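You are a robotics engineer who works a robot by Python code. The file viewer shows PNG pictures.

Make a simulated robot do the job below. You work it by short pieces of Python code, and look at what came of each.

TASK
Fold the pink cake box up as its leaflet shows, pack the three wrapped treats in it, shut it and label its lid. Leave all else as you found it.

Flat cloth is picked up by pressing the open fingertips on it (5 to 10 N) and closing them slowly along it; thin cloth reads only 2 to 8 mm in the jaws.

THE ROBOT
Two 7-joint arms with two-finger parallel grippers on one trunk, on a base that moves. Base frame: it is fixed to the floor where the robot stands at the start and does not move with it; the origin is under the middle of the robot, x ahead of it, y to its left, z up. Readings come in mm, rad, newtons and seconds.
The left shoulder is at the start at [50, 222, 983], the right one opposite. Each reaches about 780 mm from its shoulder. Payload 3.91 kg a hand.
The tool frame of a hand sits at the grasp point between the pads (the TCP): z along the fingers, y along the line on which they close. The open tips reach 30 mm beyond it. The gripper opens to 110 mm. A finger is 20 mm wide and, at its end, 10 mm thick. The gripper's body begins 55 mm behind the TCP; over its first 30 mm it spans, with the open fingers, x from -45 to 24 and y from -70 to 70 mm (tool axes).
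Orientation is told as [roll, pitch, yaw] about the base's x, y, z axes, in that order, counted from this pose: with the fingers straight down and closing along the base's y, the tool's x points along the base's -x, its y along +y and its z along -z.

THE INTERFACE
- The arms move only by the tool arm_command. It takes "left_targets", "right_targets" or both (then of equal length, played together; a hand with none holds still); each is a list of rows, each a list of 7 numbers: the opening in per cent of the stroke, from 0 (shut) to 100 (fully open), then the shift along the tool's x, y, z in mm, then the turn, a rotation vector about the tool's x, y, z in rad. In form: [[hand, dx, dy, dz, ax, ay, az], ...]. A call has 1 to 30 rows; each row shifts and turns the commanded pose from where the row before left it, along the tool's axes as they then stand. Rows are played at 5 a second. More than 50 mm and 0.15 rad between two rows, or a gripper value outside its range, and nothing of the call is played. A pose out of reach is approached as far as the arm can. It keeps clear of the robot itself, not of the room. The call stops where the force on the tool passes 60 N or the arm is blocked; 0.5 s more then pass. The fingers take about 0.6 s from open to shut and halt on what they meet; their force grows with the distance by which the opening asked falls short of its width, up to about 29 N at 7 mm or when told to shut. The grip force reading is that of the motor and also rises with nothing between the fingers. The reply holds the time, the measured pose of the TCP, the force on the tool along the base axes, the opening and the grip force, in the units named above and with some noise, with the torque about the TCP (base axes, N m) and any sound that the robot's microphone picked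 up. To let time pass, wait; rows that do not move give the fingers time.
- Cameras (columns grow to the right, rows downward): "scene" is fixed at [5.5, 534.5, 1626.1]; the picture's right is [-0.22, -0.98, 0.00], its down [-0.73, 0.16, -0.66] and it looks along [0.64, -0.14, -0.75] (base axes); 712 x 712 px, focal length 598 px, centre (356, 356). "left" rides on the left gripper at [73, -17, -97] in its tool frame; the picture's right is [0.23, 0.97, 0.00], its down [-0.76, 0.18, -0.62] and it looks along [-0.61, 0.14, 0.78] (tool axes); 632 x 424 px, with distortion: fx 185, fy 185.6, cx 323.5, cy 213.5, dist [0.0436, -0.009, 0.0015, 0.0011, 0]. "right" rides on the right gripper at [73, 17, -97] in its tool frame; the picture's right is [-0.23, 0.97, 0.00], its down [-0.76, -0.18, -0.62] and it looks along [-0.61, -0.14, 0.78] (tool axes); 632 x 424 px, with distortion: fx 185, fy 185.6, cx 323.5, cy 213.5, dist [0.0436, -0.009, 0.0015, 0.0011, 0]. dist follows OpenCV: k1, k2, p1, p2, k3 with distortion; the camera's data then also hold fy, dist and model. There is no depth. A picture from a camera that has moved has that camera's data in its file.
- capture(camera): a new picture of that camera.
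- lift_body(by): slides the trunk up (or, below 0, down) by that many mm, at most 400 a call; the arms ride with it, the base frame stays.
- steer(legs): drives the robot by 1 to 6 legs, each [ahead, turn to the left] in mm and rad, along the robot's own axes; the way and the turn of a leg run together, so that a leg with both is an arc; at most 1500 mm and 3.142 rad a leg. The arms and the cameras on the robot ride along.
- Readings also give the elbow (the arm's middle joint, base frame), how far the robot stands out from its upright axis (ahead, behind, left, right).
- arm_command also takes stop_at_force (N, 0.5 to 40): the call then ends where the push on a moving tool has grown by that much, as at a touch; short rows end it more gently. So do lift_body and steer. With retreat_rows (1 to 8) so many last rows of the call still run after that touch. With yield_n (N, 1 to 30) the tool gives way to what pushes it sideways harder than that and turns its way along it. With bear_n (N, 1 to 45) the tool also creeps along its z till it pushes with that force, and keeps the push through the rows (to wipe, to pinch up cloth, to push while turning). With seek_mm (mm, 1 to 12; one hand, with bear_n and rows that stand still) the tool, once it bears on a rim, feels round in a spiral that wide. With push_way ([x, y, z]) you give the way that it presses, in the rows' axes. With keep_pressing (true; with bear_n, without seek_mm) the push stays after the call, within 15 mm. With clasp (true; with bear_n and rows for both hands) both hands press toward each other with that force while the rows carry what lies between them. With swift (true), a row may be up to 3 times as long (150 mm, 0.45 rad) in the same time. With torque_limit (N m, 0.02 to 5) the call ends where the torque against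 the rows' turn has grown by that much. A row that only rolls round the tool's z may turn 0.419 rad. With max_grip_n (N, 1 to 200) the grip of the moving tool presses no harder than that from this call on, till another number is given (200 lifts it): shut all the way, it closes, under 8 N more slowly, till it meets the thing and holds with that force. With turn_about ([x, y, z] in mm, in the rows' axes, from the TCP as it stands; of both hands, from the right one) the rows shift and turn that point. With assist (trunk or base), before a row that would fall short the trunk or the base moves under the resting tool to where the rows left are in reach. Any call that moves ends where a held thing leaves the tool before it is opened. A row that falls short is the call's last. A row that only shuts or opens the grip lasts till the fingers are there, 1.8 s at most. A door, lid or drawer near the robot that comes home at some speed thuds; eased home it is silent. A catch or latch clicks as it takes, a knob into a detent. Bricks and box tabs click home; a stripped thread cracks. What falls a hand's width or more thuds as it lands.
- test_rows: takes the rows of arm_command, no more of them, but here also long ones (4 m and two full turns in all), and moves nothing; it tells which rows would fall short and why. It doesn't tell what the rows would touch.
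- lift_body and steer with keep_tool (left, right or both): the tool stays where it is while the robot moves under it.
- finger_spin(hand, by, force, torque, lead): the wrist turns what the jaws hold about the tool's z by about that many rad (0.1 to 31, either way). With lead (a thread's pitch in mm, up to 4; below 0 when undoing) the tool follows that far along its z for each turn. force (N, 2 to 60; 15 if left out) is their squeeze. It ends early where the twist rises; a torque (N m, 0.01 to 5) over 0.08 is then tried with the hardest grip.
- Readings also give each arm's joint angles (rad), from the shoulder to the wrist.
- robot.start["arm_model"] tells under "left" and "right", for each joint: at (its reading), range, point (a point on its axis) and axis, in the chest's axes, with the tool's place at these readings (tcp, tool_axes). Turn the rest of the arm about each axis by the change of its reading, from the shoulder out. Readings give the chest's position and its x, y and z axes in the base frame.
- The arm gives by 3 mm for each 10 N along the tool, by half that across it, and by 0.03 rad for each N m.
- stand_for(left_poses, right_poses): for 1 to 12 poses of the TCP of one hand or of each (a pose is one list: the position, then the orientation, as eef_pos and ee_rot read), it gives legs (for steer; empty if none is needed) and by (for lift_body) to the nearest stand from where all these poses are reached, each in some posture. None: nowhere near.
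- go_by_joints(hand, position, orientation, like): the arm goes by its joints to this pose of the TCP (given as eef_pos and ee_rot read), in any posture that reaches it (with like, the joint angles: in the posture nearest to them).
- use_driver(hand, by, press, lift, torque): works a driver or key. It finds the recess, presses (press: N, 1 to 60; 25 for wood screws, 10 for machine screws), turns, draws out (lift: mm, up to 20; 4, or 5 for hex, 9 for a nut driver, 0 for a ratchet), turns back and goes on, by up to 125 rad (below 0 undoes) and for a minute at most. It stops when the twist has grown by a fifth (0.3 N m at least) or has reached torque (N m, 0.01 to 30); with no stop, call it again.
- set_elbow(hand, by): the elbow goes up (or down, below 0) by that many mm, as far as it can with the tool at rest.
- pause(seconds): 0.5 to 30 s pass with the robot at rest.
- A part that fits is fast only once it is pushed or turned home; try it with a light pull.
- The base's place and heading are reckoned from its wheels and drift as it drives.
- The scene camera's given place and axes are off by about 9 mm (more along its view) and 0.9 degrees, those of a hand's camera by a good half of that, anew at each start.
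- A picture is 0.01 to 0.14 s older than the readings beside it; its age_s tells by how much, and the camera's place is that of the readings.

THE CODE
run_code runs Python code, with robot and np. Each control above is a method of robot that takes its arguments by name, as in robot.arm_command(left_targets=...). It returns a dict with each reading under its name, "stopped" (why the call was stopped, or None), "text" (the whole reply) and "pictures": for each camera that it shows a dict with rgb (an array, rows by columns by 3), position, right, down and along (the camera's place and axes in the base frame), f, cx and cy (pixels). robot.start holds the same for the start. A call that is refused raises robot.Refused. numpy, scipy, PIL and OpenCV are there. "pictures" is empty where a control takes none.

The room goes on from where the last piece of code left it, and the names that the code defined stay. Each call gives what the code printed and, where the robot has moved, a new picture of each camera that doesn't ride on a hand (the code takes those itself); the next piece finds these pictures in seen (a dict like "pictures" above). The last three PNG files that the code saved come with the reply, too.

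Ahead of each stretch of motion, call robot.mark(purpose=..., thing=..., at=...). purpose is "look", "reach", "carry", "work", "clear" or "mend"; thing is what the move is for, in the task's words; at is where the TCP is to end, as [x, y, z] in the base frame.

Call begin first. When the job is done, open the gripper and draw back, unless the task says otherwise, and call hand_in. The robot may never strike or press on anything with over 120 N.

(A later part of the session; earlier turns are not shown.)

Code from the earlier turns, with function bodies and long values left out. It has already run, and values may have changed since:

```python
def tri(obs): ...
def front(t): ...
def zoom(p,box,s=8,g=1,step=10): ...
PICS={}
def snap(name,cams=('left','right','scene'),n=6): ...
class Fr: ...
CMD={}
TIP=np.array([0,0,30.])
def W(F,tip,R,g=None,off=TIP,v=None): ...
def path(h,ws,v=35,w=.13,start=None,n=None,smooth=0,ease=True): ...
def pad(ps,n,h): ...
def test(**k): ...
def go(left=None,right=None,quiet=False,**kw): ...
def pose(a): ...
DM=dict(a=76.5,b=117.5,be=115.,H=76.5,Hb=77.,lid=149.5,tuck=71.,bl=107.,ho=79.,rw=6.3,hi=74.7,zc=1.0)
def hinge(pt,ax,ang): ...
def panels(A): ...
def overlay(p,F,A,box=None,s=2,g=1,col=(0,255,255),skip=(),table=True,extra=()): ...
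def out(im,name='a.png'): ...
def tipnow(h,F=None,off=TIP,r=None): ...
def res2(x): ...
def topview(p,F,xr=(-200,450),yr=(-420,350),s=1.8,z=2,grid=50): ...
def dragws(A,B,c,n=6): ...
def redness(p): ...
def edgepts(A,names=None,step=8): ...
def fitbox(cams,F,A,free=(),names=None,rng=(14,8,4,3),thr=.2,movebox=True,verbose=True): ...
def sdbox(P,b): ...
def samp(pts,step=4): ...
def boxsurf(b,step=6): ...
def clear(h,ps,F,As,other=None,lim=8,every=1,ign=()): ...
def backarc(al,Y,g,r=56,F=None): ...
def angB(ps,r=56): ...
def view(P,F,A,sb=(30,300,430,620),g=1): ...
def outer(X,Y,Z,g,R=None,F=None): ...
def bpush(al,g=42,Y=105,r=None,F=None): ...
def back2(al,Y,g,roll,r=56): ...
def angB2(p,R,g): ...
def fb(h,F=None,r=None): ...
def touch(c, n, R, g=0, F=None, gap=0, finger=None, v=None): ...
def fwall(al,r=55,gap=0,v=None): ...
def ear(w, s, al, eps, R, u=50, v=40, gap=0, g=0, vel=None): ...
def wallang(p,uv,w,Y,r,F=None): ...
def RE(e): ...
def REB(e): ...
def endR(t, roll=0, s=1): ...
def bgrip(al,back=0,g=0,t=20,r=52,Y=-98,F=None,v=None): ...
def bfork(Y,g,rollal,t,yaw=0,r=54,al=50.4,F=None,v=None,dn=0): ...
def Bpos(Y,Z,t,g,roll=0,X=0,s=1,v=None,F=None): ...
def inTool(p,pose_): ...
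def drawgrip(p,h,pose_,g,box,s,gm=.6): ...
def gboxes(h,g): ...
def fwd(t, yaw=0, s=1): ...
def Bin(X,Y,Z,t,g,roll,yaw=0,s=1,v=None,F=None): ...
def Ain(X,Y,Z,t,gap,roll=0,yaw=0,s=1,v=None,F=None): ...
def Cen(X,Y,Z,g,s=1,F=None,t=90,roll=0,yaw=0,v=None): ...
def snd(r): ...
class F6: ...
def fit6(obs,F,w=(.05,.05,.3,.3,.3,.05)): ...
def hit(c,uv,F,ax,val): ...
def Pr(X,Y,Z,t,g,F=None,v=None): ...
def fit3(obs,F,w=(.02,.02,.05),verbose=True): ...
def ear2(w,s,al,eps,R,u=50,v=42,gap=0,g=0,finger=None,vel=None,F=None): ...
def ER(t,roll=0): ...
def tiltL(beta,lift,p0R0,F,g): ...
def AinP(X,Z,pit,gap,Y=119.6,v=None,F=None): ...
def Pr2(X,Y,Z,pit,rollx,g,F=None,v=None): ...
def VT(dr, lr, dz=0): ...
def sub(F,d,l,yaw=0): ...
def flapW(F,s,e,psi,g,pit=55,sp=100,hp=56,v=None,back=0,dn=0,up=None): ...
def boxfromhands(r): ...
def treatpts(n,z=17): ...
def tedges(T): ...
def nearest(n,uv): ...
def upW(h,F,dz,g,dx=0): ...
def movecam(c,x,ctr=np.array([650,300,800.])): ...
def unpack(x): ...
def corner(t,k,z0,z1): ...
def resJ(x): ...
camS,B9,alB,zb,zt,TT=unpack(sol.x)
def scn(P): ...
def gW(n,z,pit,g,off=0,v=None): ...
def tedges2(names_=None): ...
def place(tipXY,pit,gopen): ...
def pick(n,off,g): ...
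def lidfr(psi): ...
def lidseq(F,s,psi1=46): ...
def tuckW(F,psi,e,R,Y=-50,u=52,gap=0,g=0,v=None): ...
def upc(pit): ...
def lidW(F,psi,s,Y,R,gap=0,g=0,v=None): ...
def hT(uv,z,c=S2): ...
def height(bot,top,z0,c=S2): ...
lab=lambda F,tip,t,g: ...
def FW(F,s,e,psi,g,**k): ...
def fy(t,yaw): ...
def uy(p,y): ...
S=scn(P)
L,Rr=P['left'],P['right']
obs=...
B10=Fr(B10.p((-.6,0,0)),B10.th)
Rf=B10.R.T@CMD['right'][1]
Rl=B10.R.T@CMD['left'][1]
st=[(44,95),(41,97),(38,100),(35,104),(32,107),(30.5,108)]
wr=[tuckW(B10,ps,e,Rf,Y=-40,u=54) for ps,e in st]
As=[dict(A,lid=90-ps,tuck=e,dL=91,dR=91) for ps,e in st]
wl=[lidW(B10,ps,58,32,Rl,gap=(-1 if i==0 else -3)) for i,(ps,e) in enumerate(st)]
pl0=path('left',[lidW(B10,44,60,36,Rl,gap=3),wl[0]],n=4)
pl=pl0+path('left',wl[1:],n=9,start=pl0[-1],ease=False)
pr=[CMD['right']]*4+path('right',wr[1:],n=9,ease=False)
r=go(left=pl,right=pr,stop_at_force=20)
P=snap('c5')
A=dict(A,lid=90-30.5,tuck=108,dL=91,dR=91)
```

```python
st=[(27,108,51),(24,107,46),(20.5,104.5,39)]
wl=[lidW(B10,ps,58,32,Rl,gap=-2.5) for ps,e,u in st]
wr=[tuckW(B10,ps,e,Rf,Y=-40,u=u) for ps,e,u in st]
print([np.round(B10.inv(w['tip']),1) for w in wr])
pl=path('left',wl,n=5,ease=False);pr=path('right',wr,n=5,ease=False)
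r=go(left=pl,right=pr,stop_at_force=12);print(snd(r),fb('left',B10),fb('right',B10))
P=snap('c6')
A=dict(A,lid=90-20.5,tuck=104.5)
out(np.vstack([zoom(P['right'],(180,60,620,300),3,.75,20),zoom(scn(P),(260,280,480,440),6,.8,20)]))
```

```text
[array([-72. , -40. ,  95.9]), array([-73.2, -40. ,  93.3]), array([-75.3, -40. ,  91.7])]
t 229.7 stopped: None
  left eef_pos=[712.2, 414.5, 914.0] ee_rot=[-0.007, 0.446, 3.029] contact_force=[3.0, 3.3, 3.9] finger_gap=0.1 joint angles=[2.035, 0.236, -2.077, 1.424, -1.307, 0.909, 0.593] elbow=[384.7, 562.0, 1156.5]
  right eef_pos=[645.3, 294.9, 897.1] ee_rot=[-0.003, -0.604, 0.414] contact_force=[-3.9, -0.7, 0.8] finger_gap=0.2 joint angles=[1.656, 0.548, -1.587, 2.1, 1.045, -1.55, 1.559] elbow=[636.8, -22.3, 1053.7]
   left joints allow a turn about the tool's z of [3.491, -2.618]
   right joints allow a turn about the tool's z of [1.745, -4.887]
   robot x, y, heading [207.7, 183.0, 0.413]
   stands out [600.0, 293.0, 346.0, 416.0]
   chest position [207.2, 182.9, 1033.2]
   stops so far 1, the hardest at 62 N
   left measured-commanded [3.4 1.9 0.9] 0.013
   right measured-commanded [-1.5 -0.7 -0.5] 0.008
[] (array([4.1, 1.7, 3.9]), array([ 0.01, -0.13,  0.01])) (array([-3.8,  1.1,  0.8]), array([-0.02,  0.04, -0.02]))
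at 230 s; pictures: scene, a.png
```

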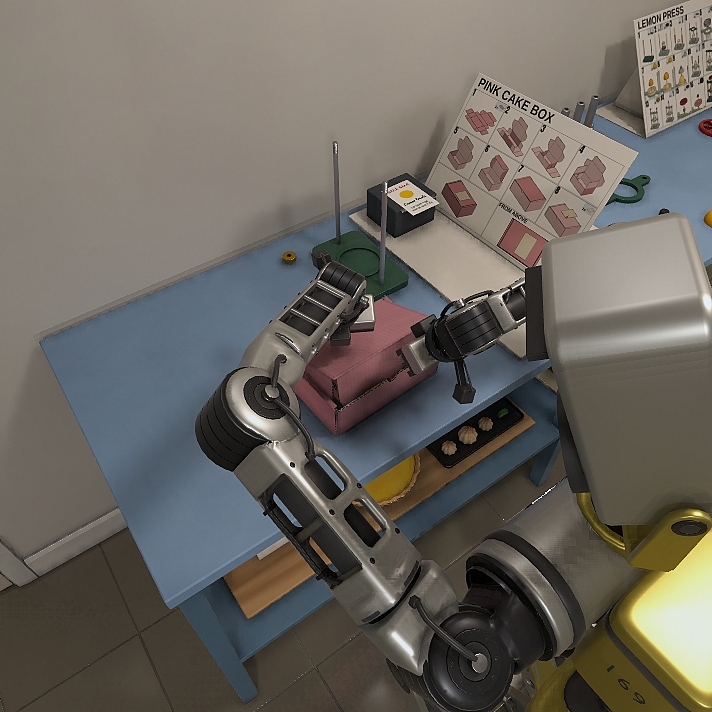

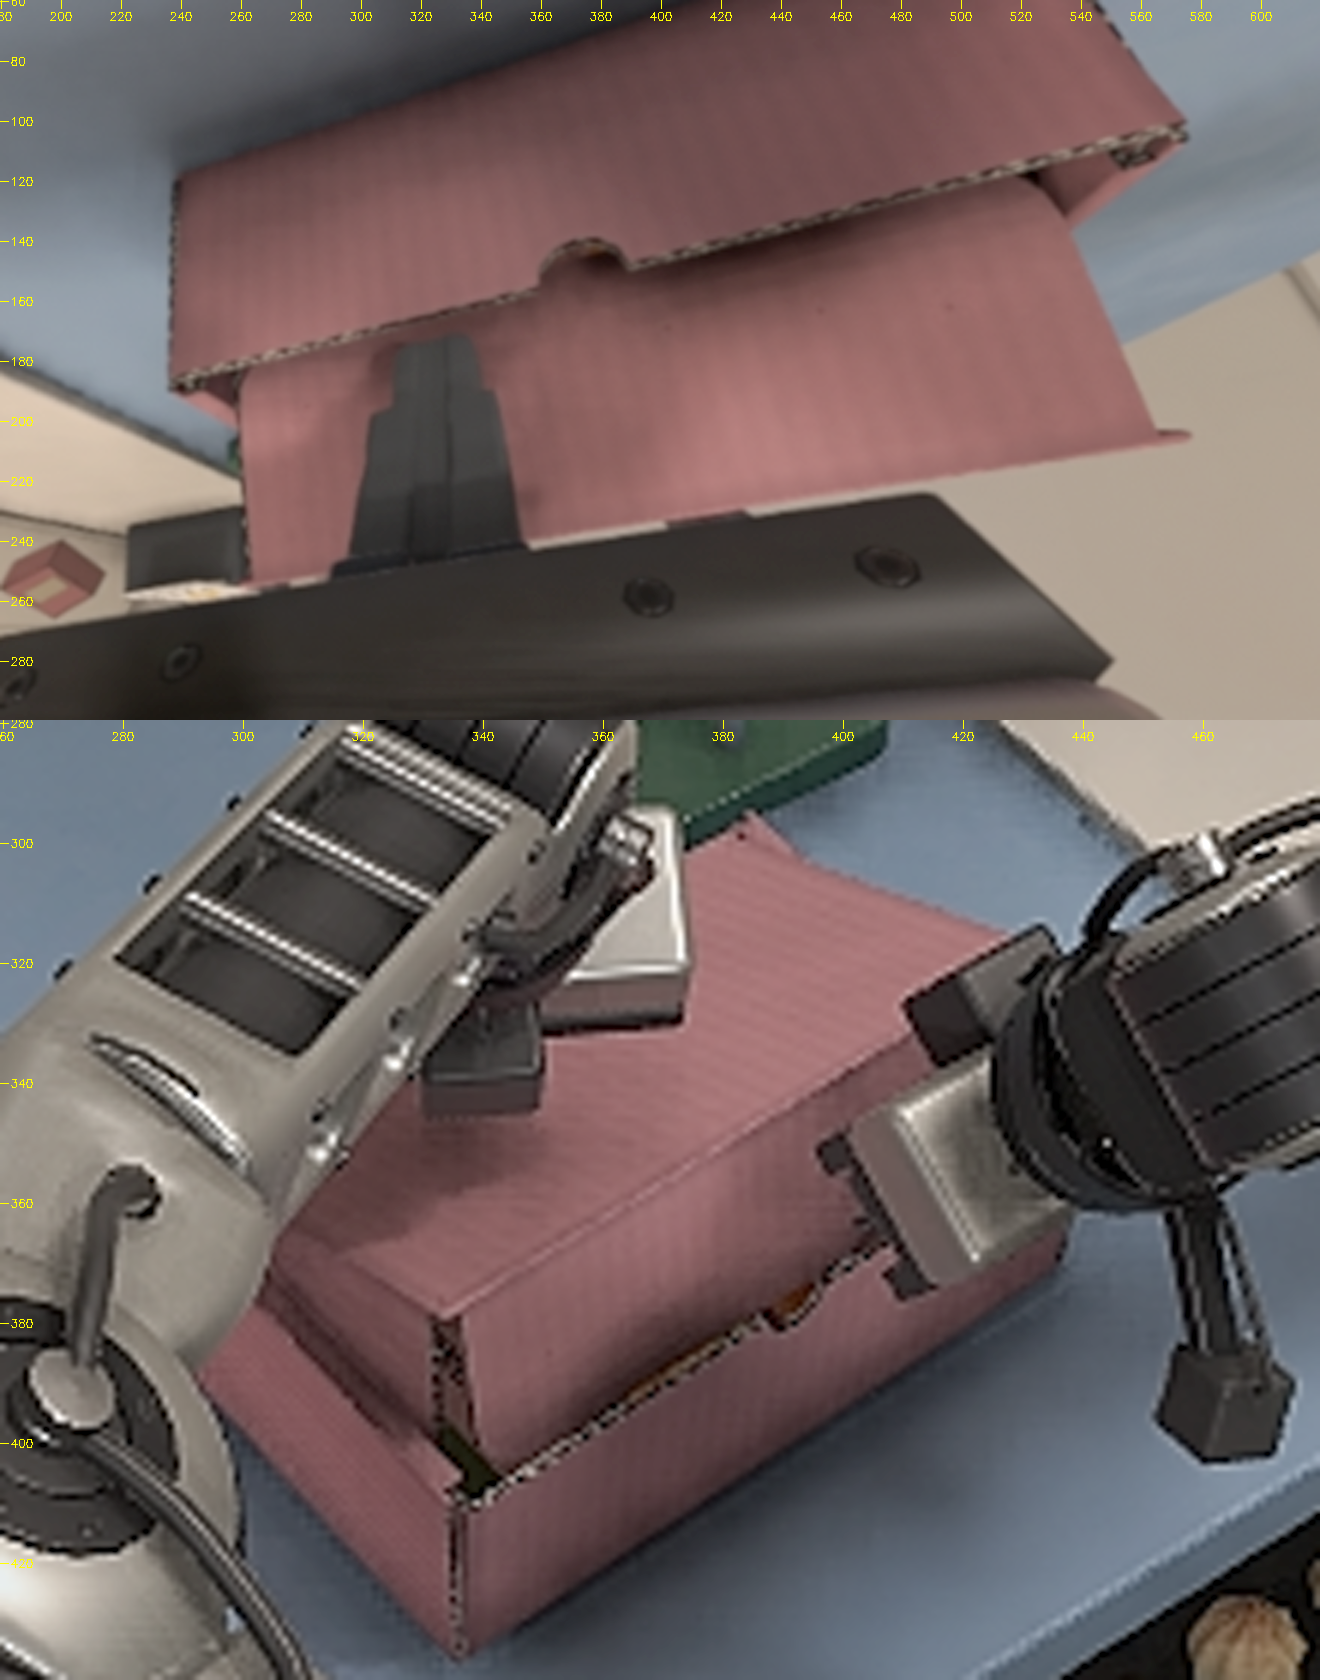

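```python
wl=[lidW(B10,ps,58,32,Rl,gap=-2.5) for ps in (15,10,5,0)]
pl=[CMD['left']]+path('left',wl,n=8,ease=False)
pr=path('right',[W(B10,(-88,-42,95),Rf,0),W(B10,(-102,-50,108),Rf,0)],n=9,ease=False,smooth=.2)
test(left=pl,right=pr)
robot.mark(purpose='work',thing='lid of the pink cake box',at=[float(x) for x in pl[-1][0]])
r=go(left=pl+[pl[-1]]*2,right=pr,stop_at_force=22);print(snd(r),fb('left',B10),fb('right',B10),np.round(tipnow('left',B10),1))
P=snap('c7')
out(np.vstack([zoom(P['right'],(180,20,620,260),3,.75,20),zoom(scn(P),(260,280,480,440),6,.8,20)]))
out(zoom(P['left'],(100,20,632,320),2.5,.8,20),'b.png')
```

```text
test: every row is in reach
t 232.9 stopped: None
  left eef_pos=[704.3, 410.6, 896.9] ee_rot=[-0.001, 0.45, 3.027] contact_force=[1.2, -0.1, 11.4] finger_gap=0.1 joint angles=[2.019, 0.243, -2.101, 1.473, -1.351, 0.862, 0.644] elbow=[385.3, 563.2, 1150.8]
  right eef_pos=[627.7, 275.3, 915.6] ee_rot=[0.0, -0.608, 0.411] contact_force=[-0.1, 0.4, 0.2] finger_gap=0.2 joint angles=[1.703, 0.593, -1.564, 2.201, 1.1, -1.592, 1.6] elbow=[637.2, -37.4, 1066.8]
   left joints allow a turn about the tool's z of [3.665, -2.618]
   right joints allow a turn about the tool's z of [1.571, -4.887]
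   robot x, y, heading [207.8, 183.0, 0.413]
   stands out [592.0, 293.0, 347.0, 429.0]
   chest position [206.2, 183.0, 1032.3]
   stops so far 1, the hardest at 62 N
   left measured-commanded [1.1 0.7 7.9] 0.014
   right measured-commanded [0.5 0.5 1.6] 0.004
[] (array([ 1. , -0.6, 11.4]), array([-0.04, -0.06,  0.04])) (array([0.1, 0.4, 0.2]), array([-0.03,  0.  ,  0.01])) [20.6 32.  88.5]
at 233 s; pictures: scene, a.png, b.png
```

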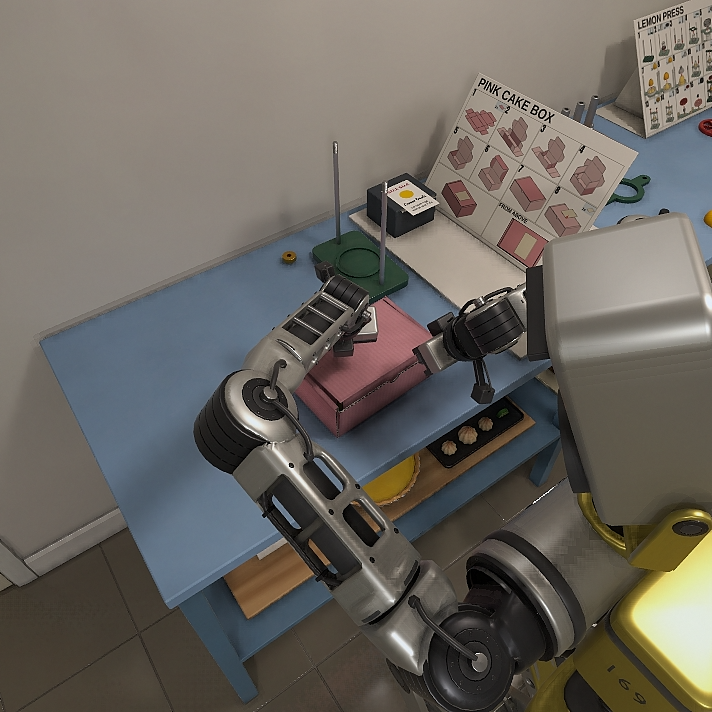

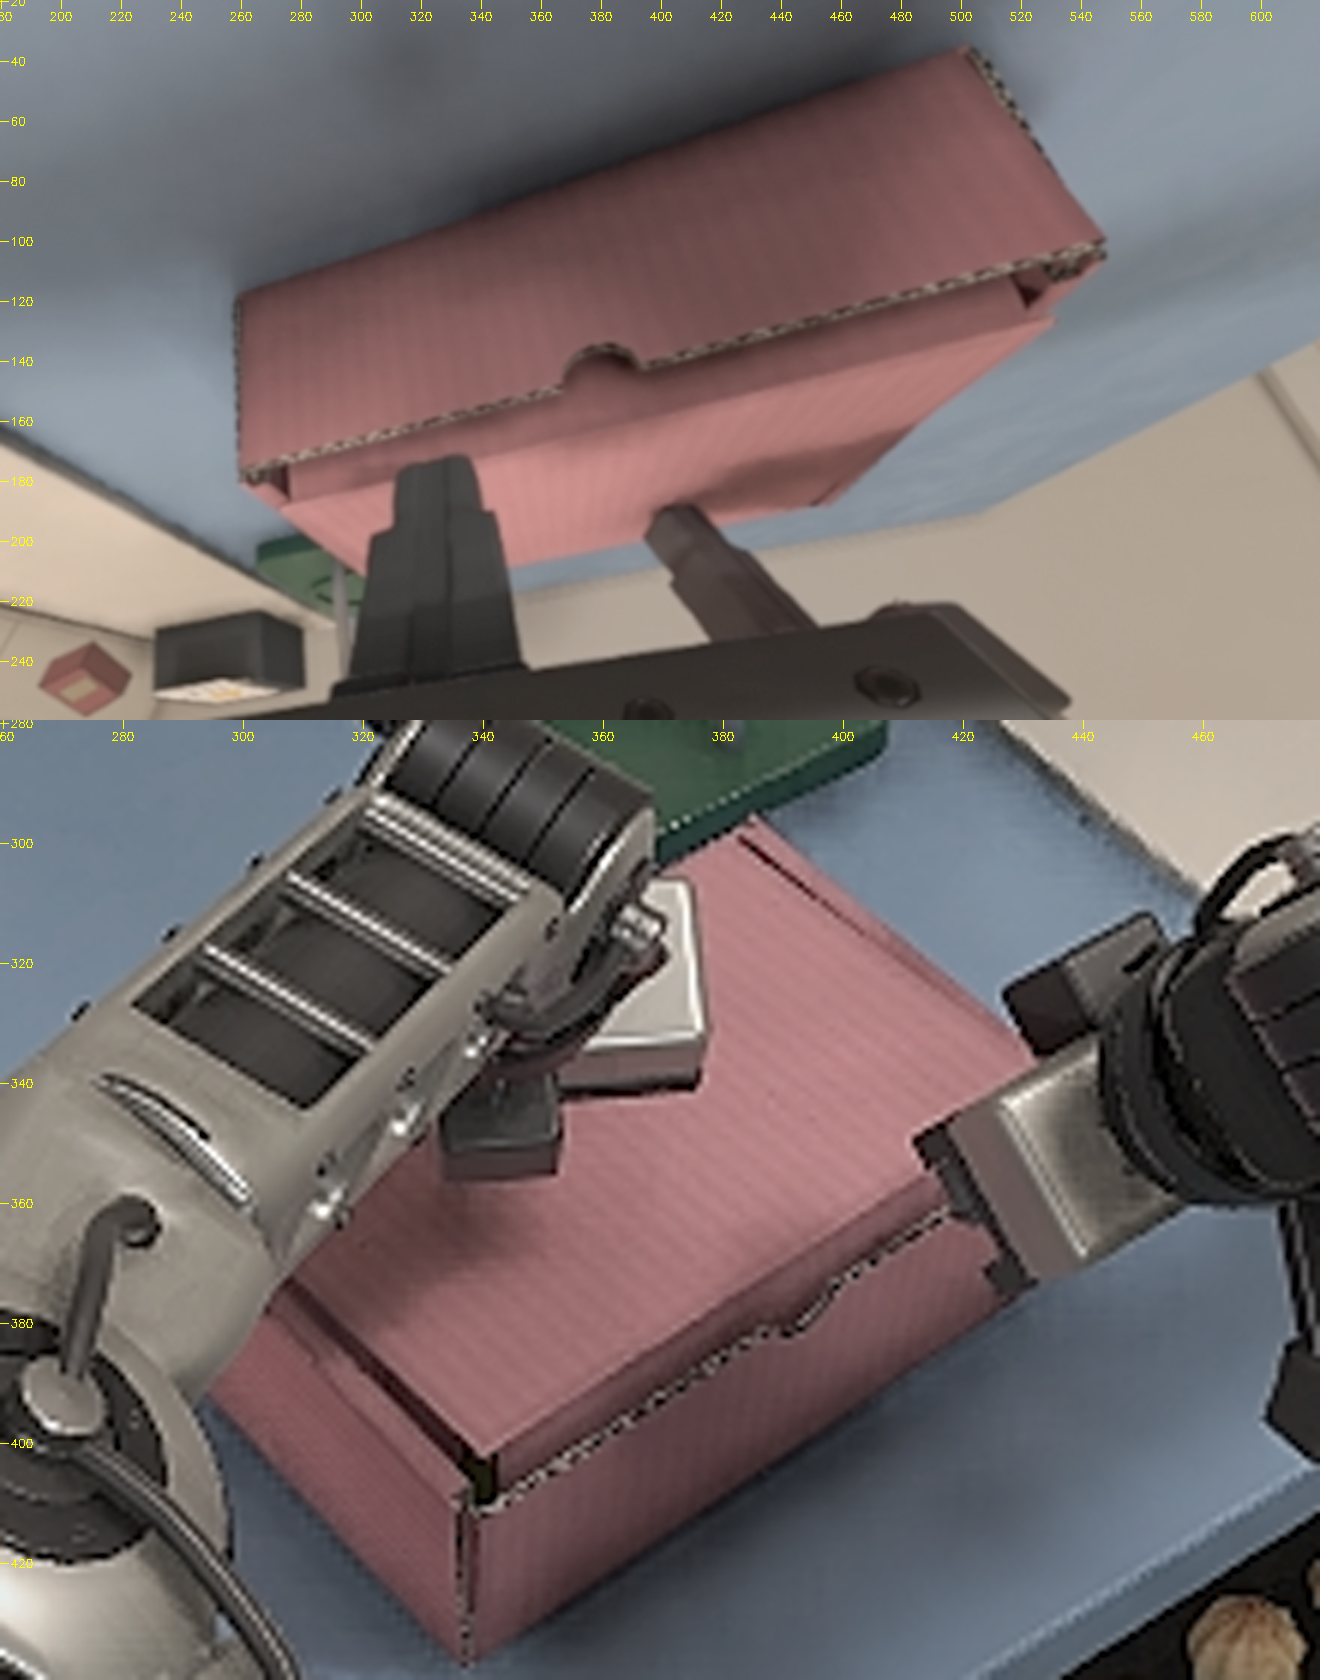

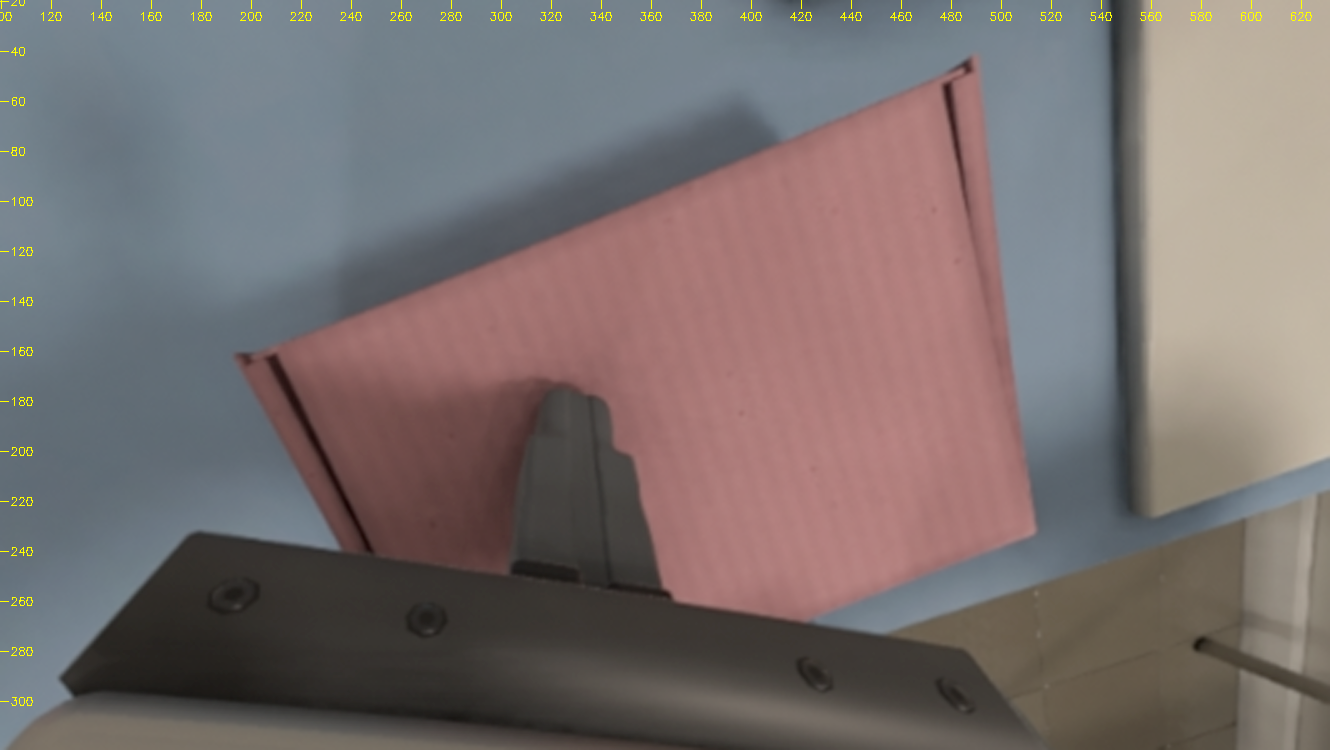

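```python
p,R,g=CMD['left']
pl=[(p+[0,0,-1.5*k],R,g) for k in range(1,8)]
r=go(left=pl+[pl[-1]]*2,stop_at_force=14);print(snd(r),fb('left',B10),np.round(tipnow('left',B10),1))
P=snap('c8')
out(np.vstack([zoom(P['right'],(180,20,620,260),3,.75,20),zoom(scn(P),(260,280,480,440),6,.8,20)]))
out(zoom(P['left'],(100,20,632,320),2.5,.8,20),'b.png')
```

```text
t 234.9 stopped: stopped in row 7 (left hand): the force on the tool changed by as much as was asked; the commanded pose now lies on the row's line, as far along as the tool got
  left eef_pos=[705.6, 409.2, 896.4] ee_rot=[-0.005, 0.454, 3.025] contact_force=[0.5, 1.1, 3.9] finger_gap=0.1 joint angles=[2.021, 0.243, -2.101, 1.48, -1.36, 0.86, 0.654] elbow=[387.0, 565.4, 1152.3]
  right eef_pos=[628.0, 275.5, 915.5] ee_rot=[0.001, -0.607, 0.412] contact_force=[0.2, -0.5, 0.6] finger_gap=0.2 joint angles=[1.705, 0.593, -1.564, 2.199, 1.101, -1.592, 1.599] elbow=[637.2, -37.4, 1066.8]
   left joints allow a turn about the tool's z of [3.665, -2.618]
   robot x, y, heading [207.8, 183.0, 0.413]
   stands out [591.0, 293.0, 347.0, 428.0]
   chest position [207.5, 182.8, 1033.7]
   stops so far 1, the hardest at 62 N
   stopped in row 7 (left hand) the force on the tool changed by as much as was asked; the commanded pose now lies on the row's line, as far along as the tool got
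   left measured-commanded [0. 0. 0.] 0.0
[] (array([0.9, 0.8, 3.9]), array([-0.  , -0.05,  0.  ])) [21.3 30.2 88. ]
at 235 s; pictures: scene, a.png, b.png
```

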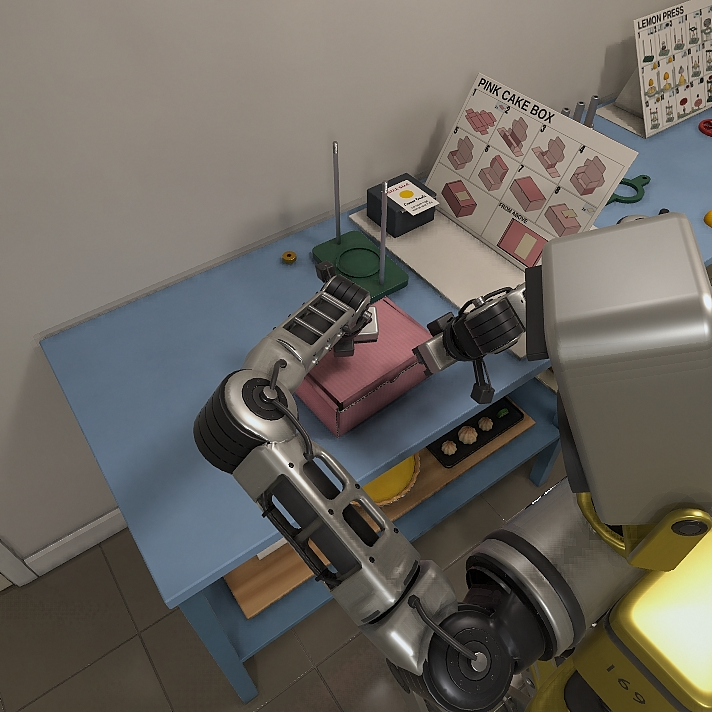

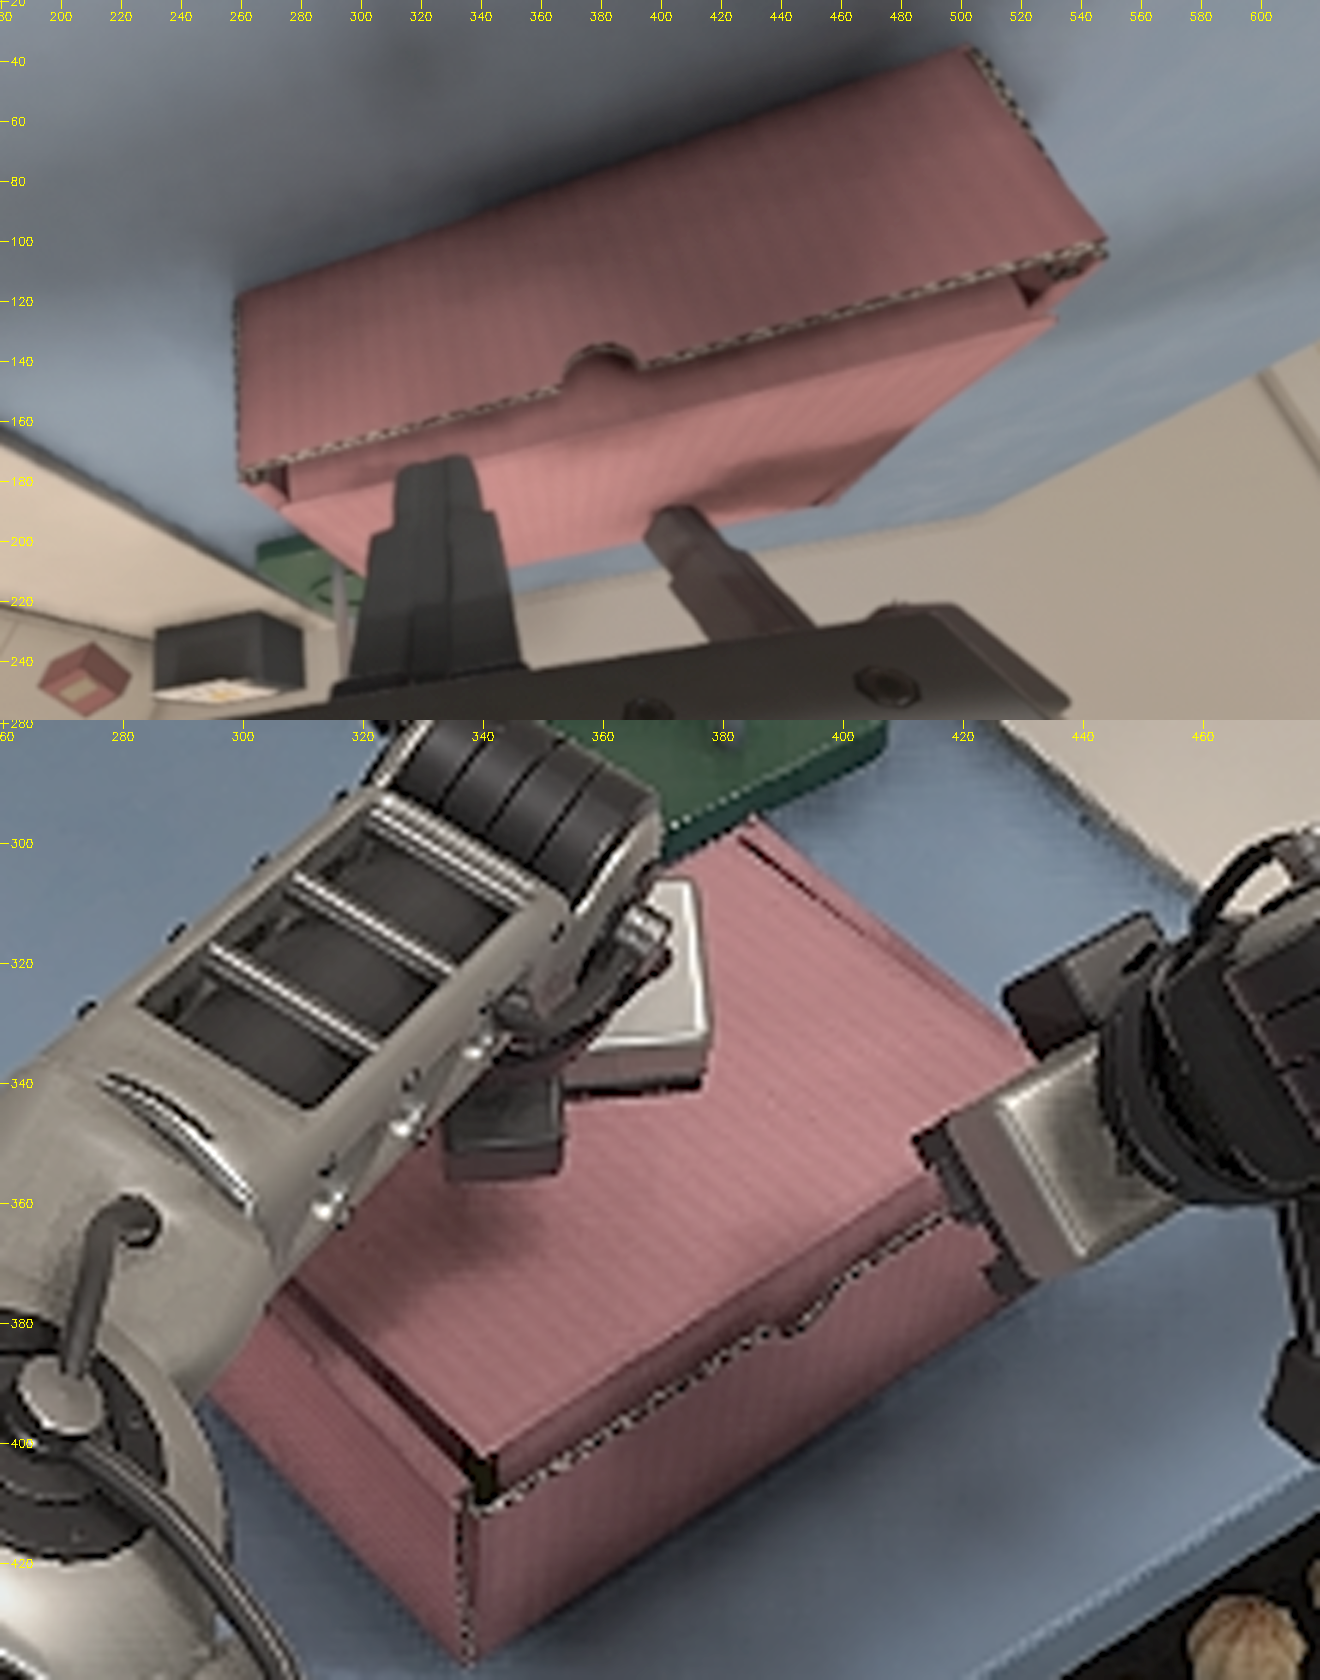

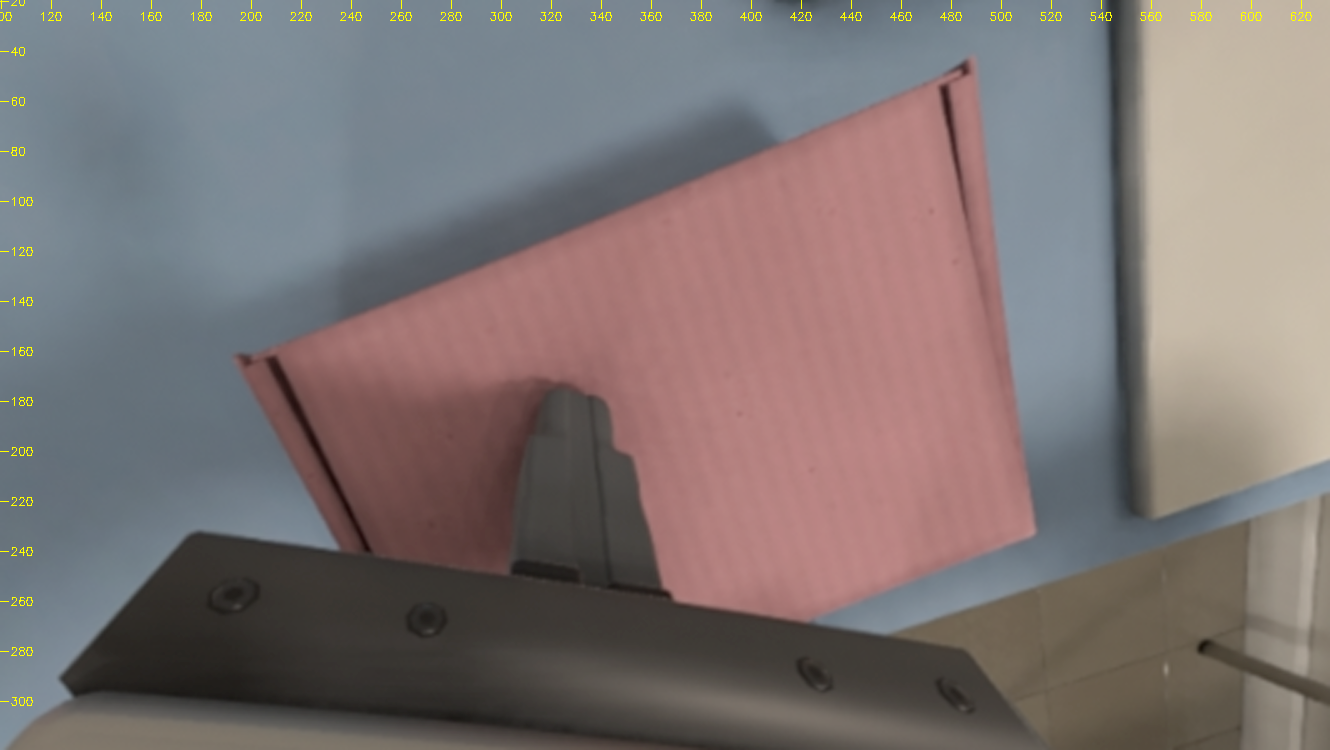

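```python
L,Rr,S=P['left'],P['right'],scn(P)
a=np.hstack([zoom(L,(175,135,235,195),8,.7),zoom(L,(450,25,510,85),8,.7),zoom(L,(480,195,540,255),8,.7)])
b=np.hstack([zoom(Rr,(245,150,305,210),8,.6),zoom(Rr,(495,85,555,145),8,.6),zoom(Rr,(425,160,485,220),8,.6)])
c=np.hstack([zoom(S,(310,385,370,445),8,.7),zoom(S,(365,355,425,415),8,.7),zoom(S,(370,285,430,345),8,.7)])
out(np.vstack([a,b,c]))
print(DM)
```

```text
{'a': 76.0, 'b': 116.7, 'be': 114.3, 'H': 76.0, 'Hb': 76.5, 'lid': 148.5, 'tuck': 70.5, 'bl': 106.5, 'ho': 78.5, 'rw': 6.3, 'hi': 74.3, 'zc': 1.0}
at 235 s; pictures: a.png
```

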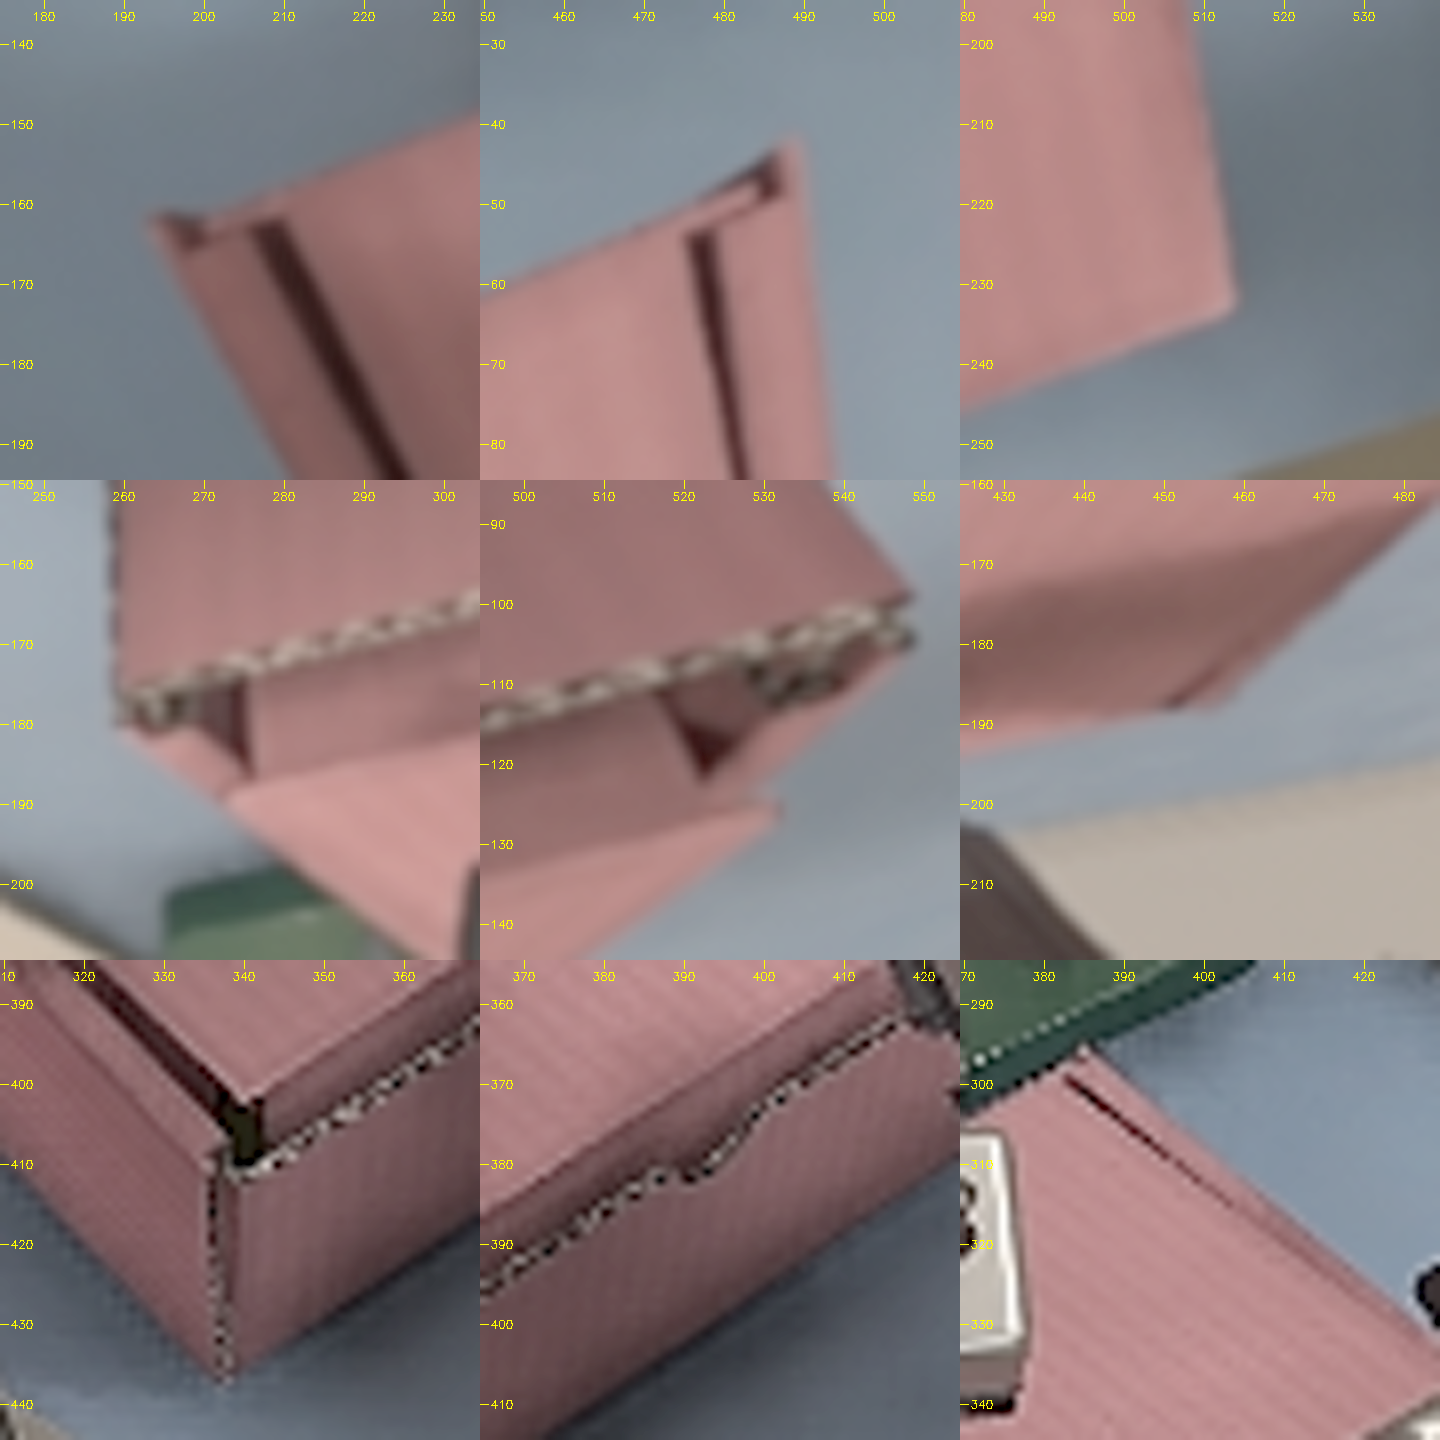

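```python
obs=[(L,(77,119,79),(192.7,161)),(L,(77,-119,79),(489.5,41)),(Rr,(-77,-119,79),(258.7,180)),(Rr,(-77,119,79),(549,104.5)),(Rr,(-77,-116,0),(259,119)),(Rr,(-77,119,0),(504,35)),
 (S,(-77,119,0),(337,437.5)),(S,(-77,119,79),(336,409)),(S,(77,-119,79),(385,295))]
B11=fit3(obs,B10)
def T3(o,F=None):
    x=tri(o);x=x[0] if isinstance(x,tuple) else x
    return np.round((F or B11).inv(x),1)
print('lid FL',T3([(Rr,532,125.3),(S,340.3,402.5)]))
print('wall FL',T3([(Rr,548.5,99),(S,338.7,412)]))
print('ridge FL',T3([(Rr,549,104.5),(S,336,409)]))
print('lid FR',T3([(Rr,272.5,189),(L,514,233)]))
print('ridge BR',T3([(S,385,295),(L,489.5,41)]))
print('lid BR',T3([(S,382.3,299),(L,475,53.5)]))
print('lid BL',T3([(Rr,453,187.5),(L,210,162)]))
print('left tip',np.round(tipnow('left',B11),1))
```

```text
[-1.09  0.07  0.63] [-1.3  1.5  4.9 -2.5  1.1  0.8 -0.1  1.5  0.8 -2.   1.2 -2.  -0.3  0.6 -0.9  1.4 -0.7  0.9]
lid FL [-75.2 106.8  89.3]
wall FL [-82.1 115.8  76.9]
ridge FL [-77.6 117.4  79.7]
lid FR [ -74.4 -106.1   89. ]
ridge BR [  78.5 -121.4   76. ]
lid BR [  74.6 -111.1   74.5]
lid BL [ 72.4 109.7  78.1]
left tip [22.8 29.9 88. ]
at 235 s; pictures: none, as the robot has not moved
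```

```python
print(list(PICS.keys()))
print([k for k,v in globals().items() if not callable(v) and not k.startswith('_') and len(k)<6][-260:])
P1=PICS['c1'];P4=PICS['c4'];P2=PICS['c2']
out(np.vstack([zoom(P1['right'],(200,0,500,130),4.5,.55,20),zoom(P4['right'],(230,20,530,180),4.5,.55,20)]),'a.png')
out(np.vstack([zoom(scn(P4),(300,320,450,430),9,.6,10)]),'b.png')
out(np.vstack([zoom(scn(P1),(300,320,450,430),9,.6,10)]),'c.png')
```

```text
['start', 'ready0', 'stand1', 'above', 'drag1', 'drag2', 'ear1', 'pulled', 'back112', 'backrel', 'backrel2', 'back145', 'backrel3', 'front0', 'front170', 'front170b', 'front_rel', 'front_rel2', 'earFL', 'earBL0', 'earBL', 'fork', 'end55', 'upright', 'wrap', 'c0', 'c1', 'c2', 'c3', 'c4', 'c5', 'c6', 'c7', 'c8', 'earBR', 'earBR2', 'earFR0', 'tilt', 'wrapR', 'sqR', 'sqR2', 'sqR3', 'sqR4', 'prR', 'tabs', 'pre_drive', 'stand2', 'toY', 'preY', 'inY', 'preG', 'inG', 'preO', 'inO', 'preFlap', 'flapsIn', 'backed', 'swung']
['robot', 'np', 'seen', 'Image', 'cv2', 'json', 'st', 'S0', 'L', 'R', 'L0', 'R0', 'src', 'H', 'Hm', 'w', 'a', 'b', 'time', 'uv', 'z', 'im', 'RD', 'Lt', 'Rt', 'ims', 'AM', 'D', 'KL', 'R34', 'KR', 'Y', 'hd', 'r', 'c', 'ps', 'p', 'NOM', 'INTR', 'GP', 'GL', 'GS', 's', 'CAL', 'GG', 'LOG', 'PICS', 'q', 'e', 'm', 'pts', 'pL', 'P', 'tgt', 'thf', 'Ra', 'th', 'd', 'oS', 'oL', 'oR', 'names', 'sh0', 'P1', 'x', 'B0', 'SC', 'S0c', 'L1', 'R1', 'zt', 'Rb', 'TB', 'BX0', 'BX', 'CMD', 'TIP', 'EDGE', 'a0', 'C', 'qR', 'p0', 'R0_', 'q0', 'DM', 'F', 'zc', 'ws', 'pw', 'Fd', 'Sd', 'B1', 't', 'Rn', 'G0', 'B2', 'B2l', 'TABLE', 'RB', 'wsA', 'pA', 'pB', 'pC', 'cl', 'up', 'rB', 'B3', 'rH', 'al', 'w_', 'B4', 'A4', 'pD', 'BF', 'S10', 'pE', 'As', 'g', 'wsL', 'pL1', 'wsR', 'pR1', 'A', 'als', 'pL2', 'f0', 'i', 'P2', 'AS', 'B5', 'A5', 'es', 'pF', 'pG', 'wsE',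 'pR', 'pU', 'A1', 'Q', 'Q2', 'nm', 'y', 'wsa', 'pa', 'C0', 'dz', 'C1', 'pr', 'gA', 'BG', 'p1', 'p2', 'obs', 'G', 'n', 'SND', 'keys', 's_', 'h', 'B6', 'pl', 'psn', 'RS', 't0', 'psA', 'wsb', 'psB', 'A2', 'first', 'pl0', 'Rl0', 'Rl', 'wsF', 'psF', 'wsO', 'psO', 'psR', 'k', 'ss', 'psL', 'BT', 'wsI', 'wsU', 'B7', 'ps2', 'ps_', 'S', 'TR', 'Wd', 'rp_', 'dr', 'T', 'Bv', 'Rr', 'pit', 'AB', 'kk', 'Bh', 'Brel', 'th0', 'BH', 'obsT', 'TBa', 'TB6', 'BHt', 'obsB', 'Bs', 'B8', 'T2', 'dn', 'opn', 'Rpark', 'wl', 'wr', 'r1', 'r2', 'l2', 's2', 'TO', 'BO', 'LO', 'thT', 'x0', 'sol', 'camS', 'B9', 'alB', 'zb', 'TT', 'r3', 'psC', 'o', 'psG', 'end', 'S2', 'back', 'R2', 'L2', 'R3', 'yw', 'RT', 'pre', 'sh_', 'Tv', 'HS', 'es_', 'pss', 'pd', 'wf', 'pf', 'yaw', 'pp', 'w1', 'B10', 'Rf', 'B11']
at 235 s; pictures: a.png, b.png, c.png
```

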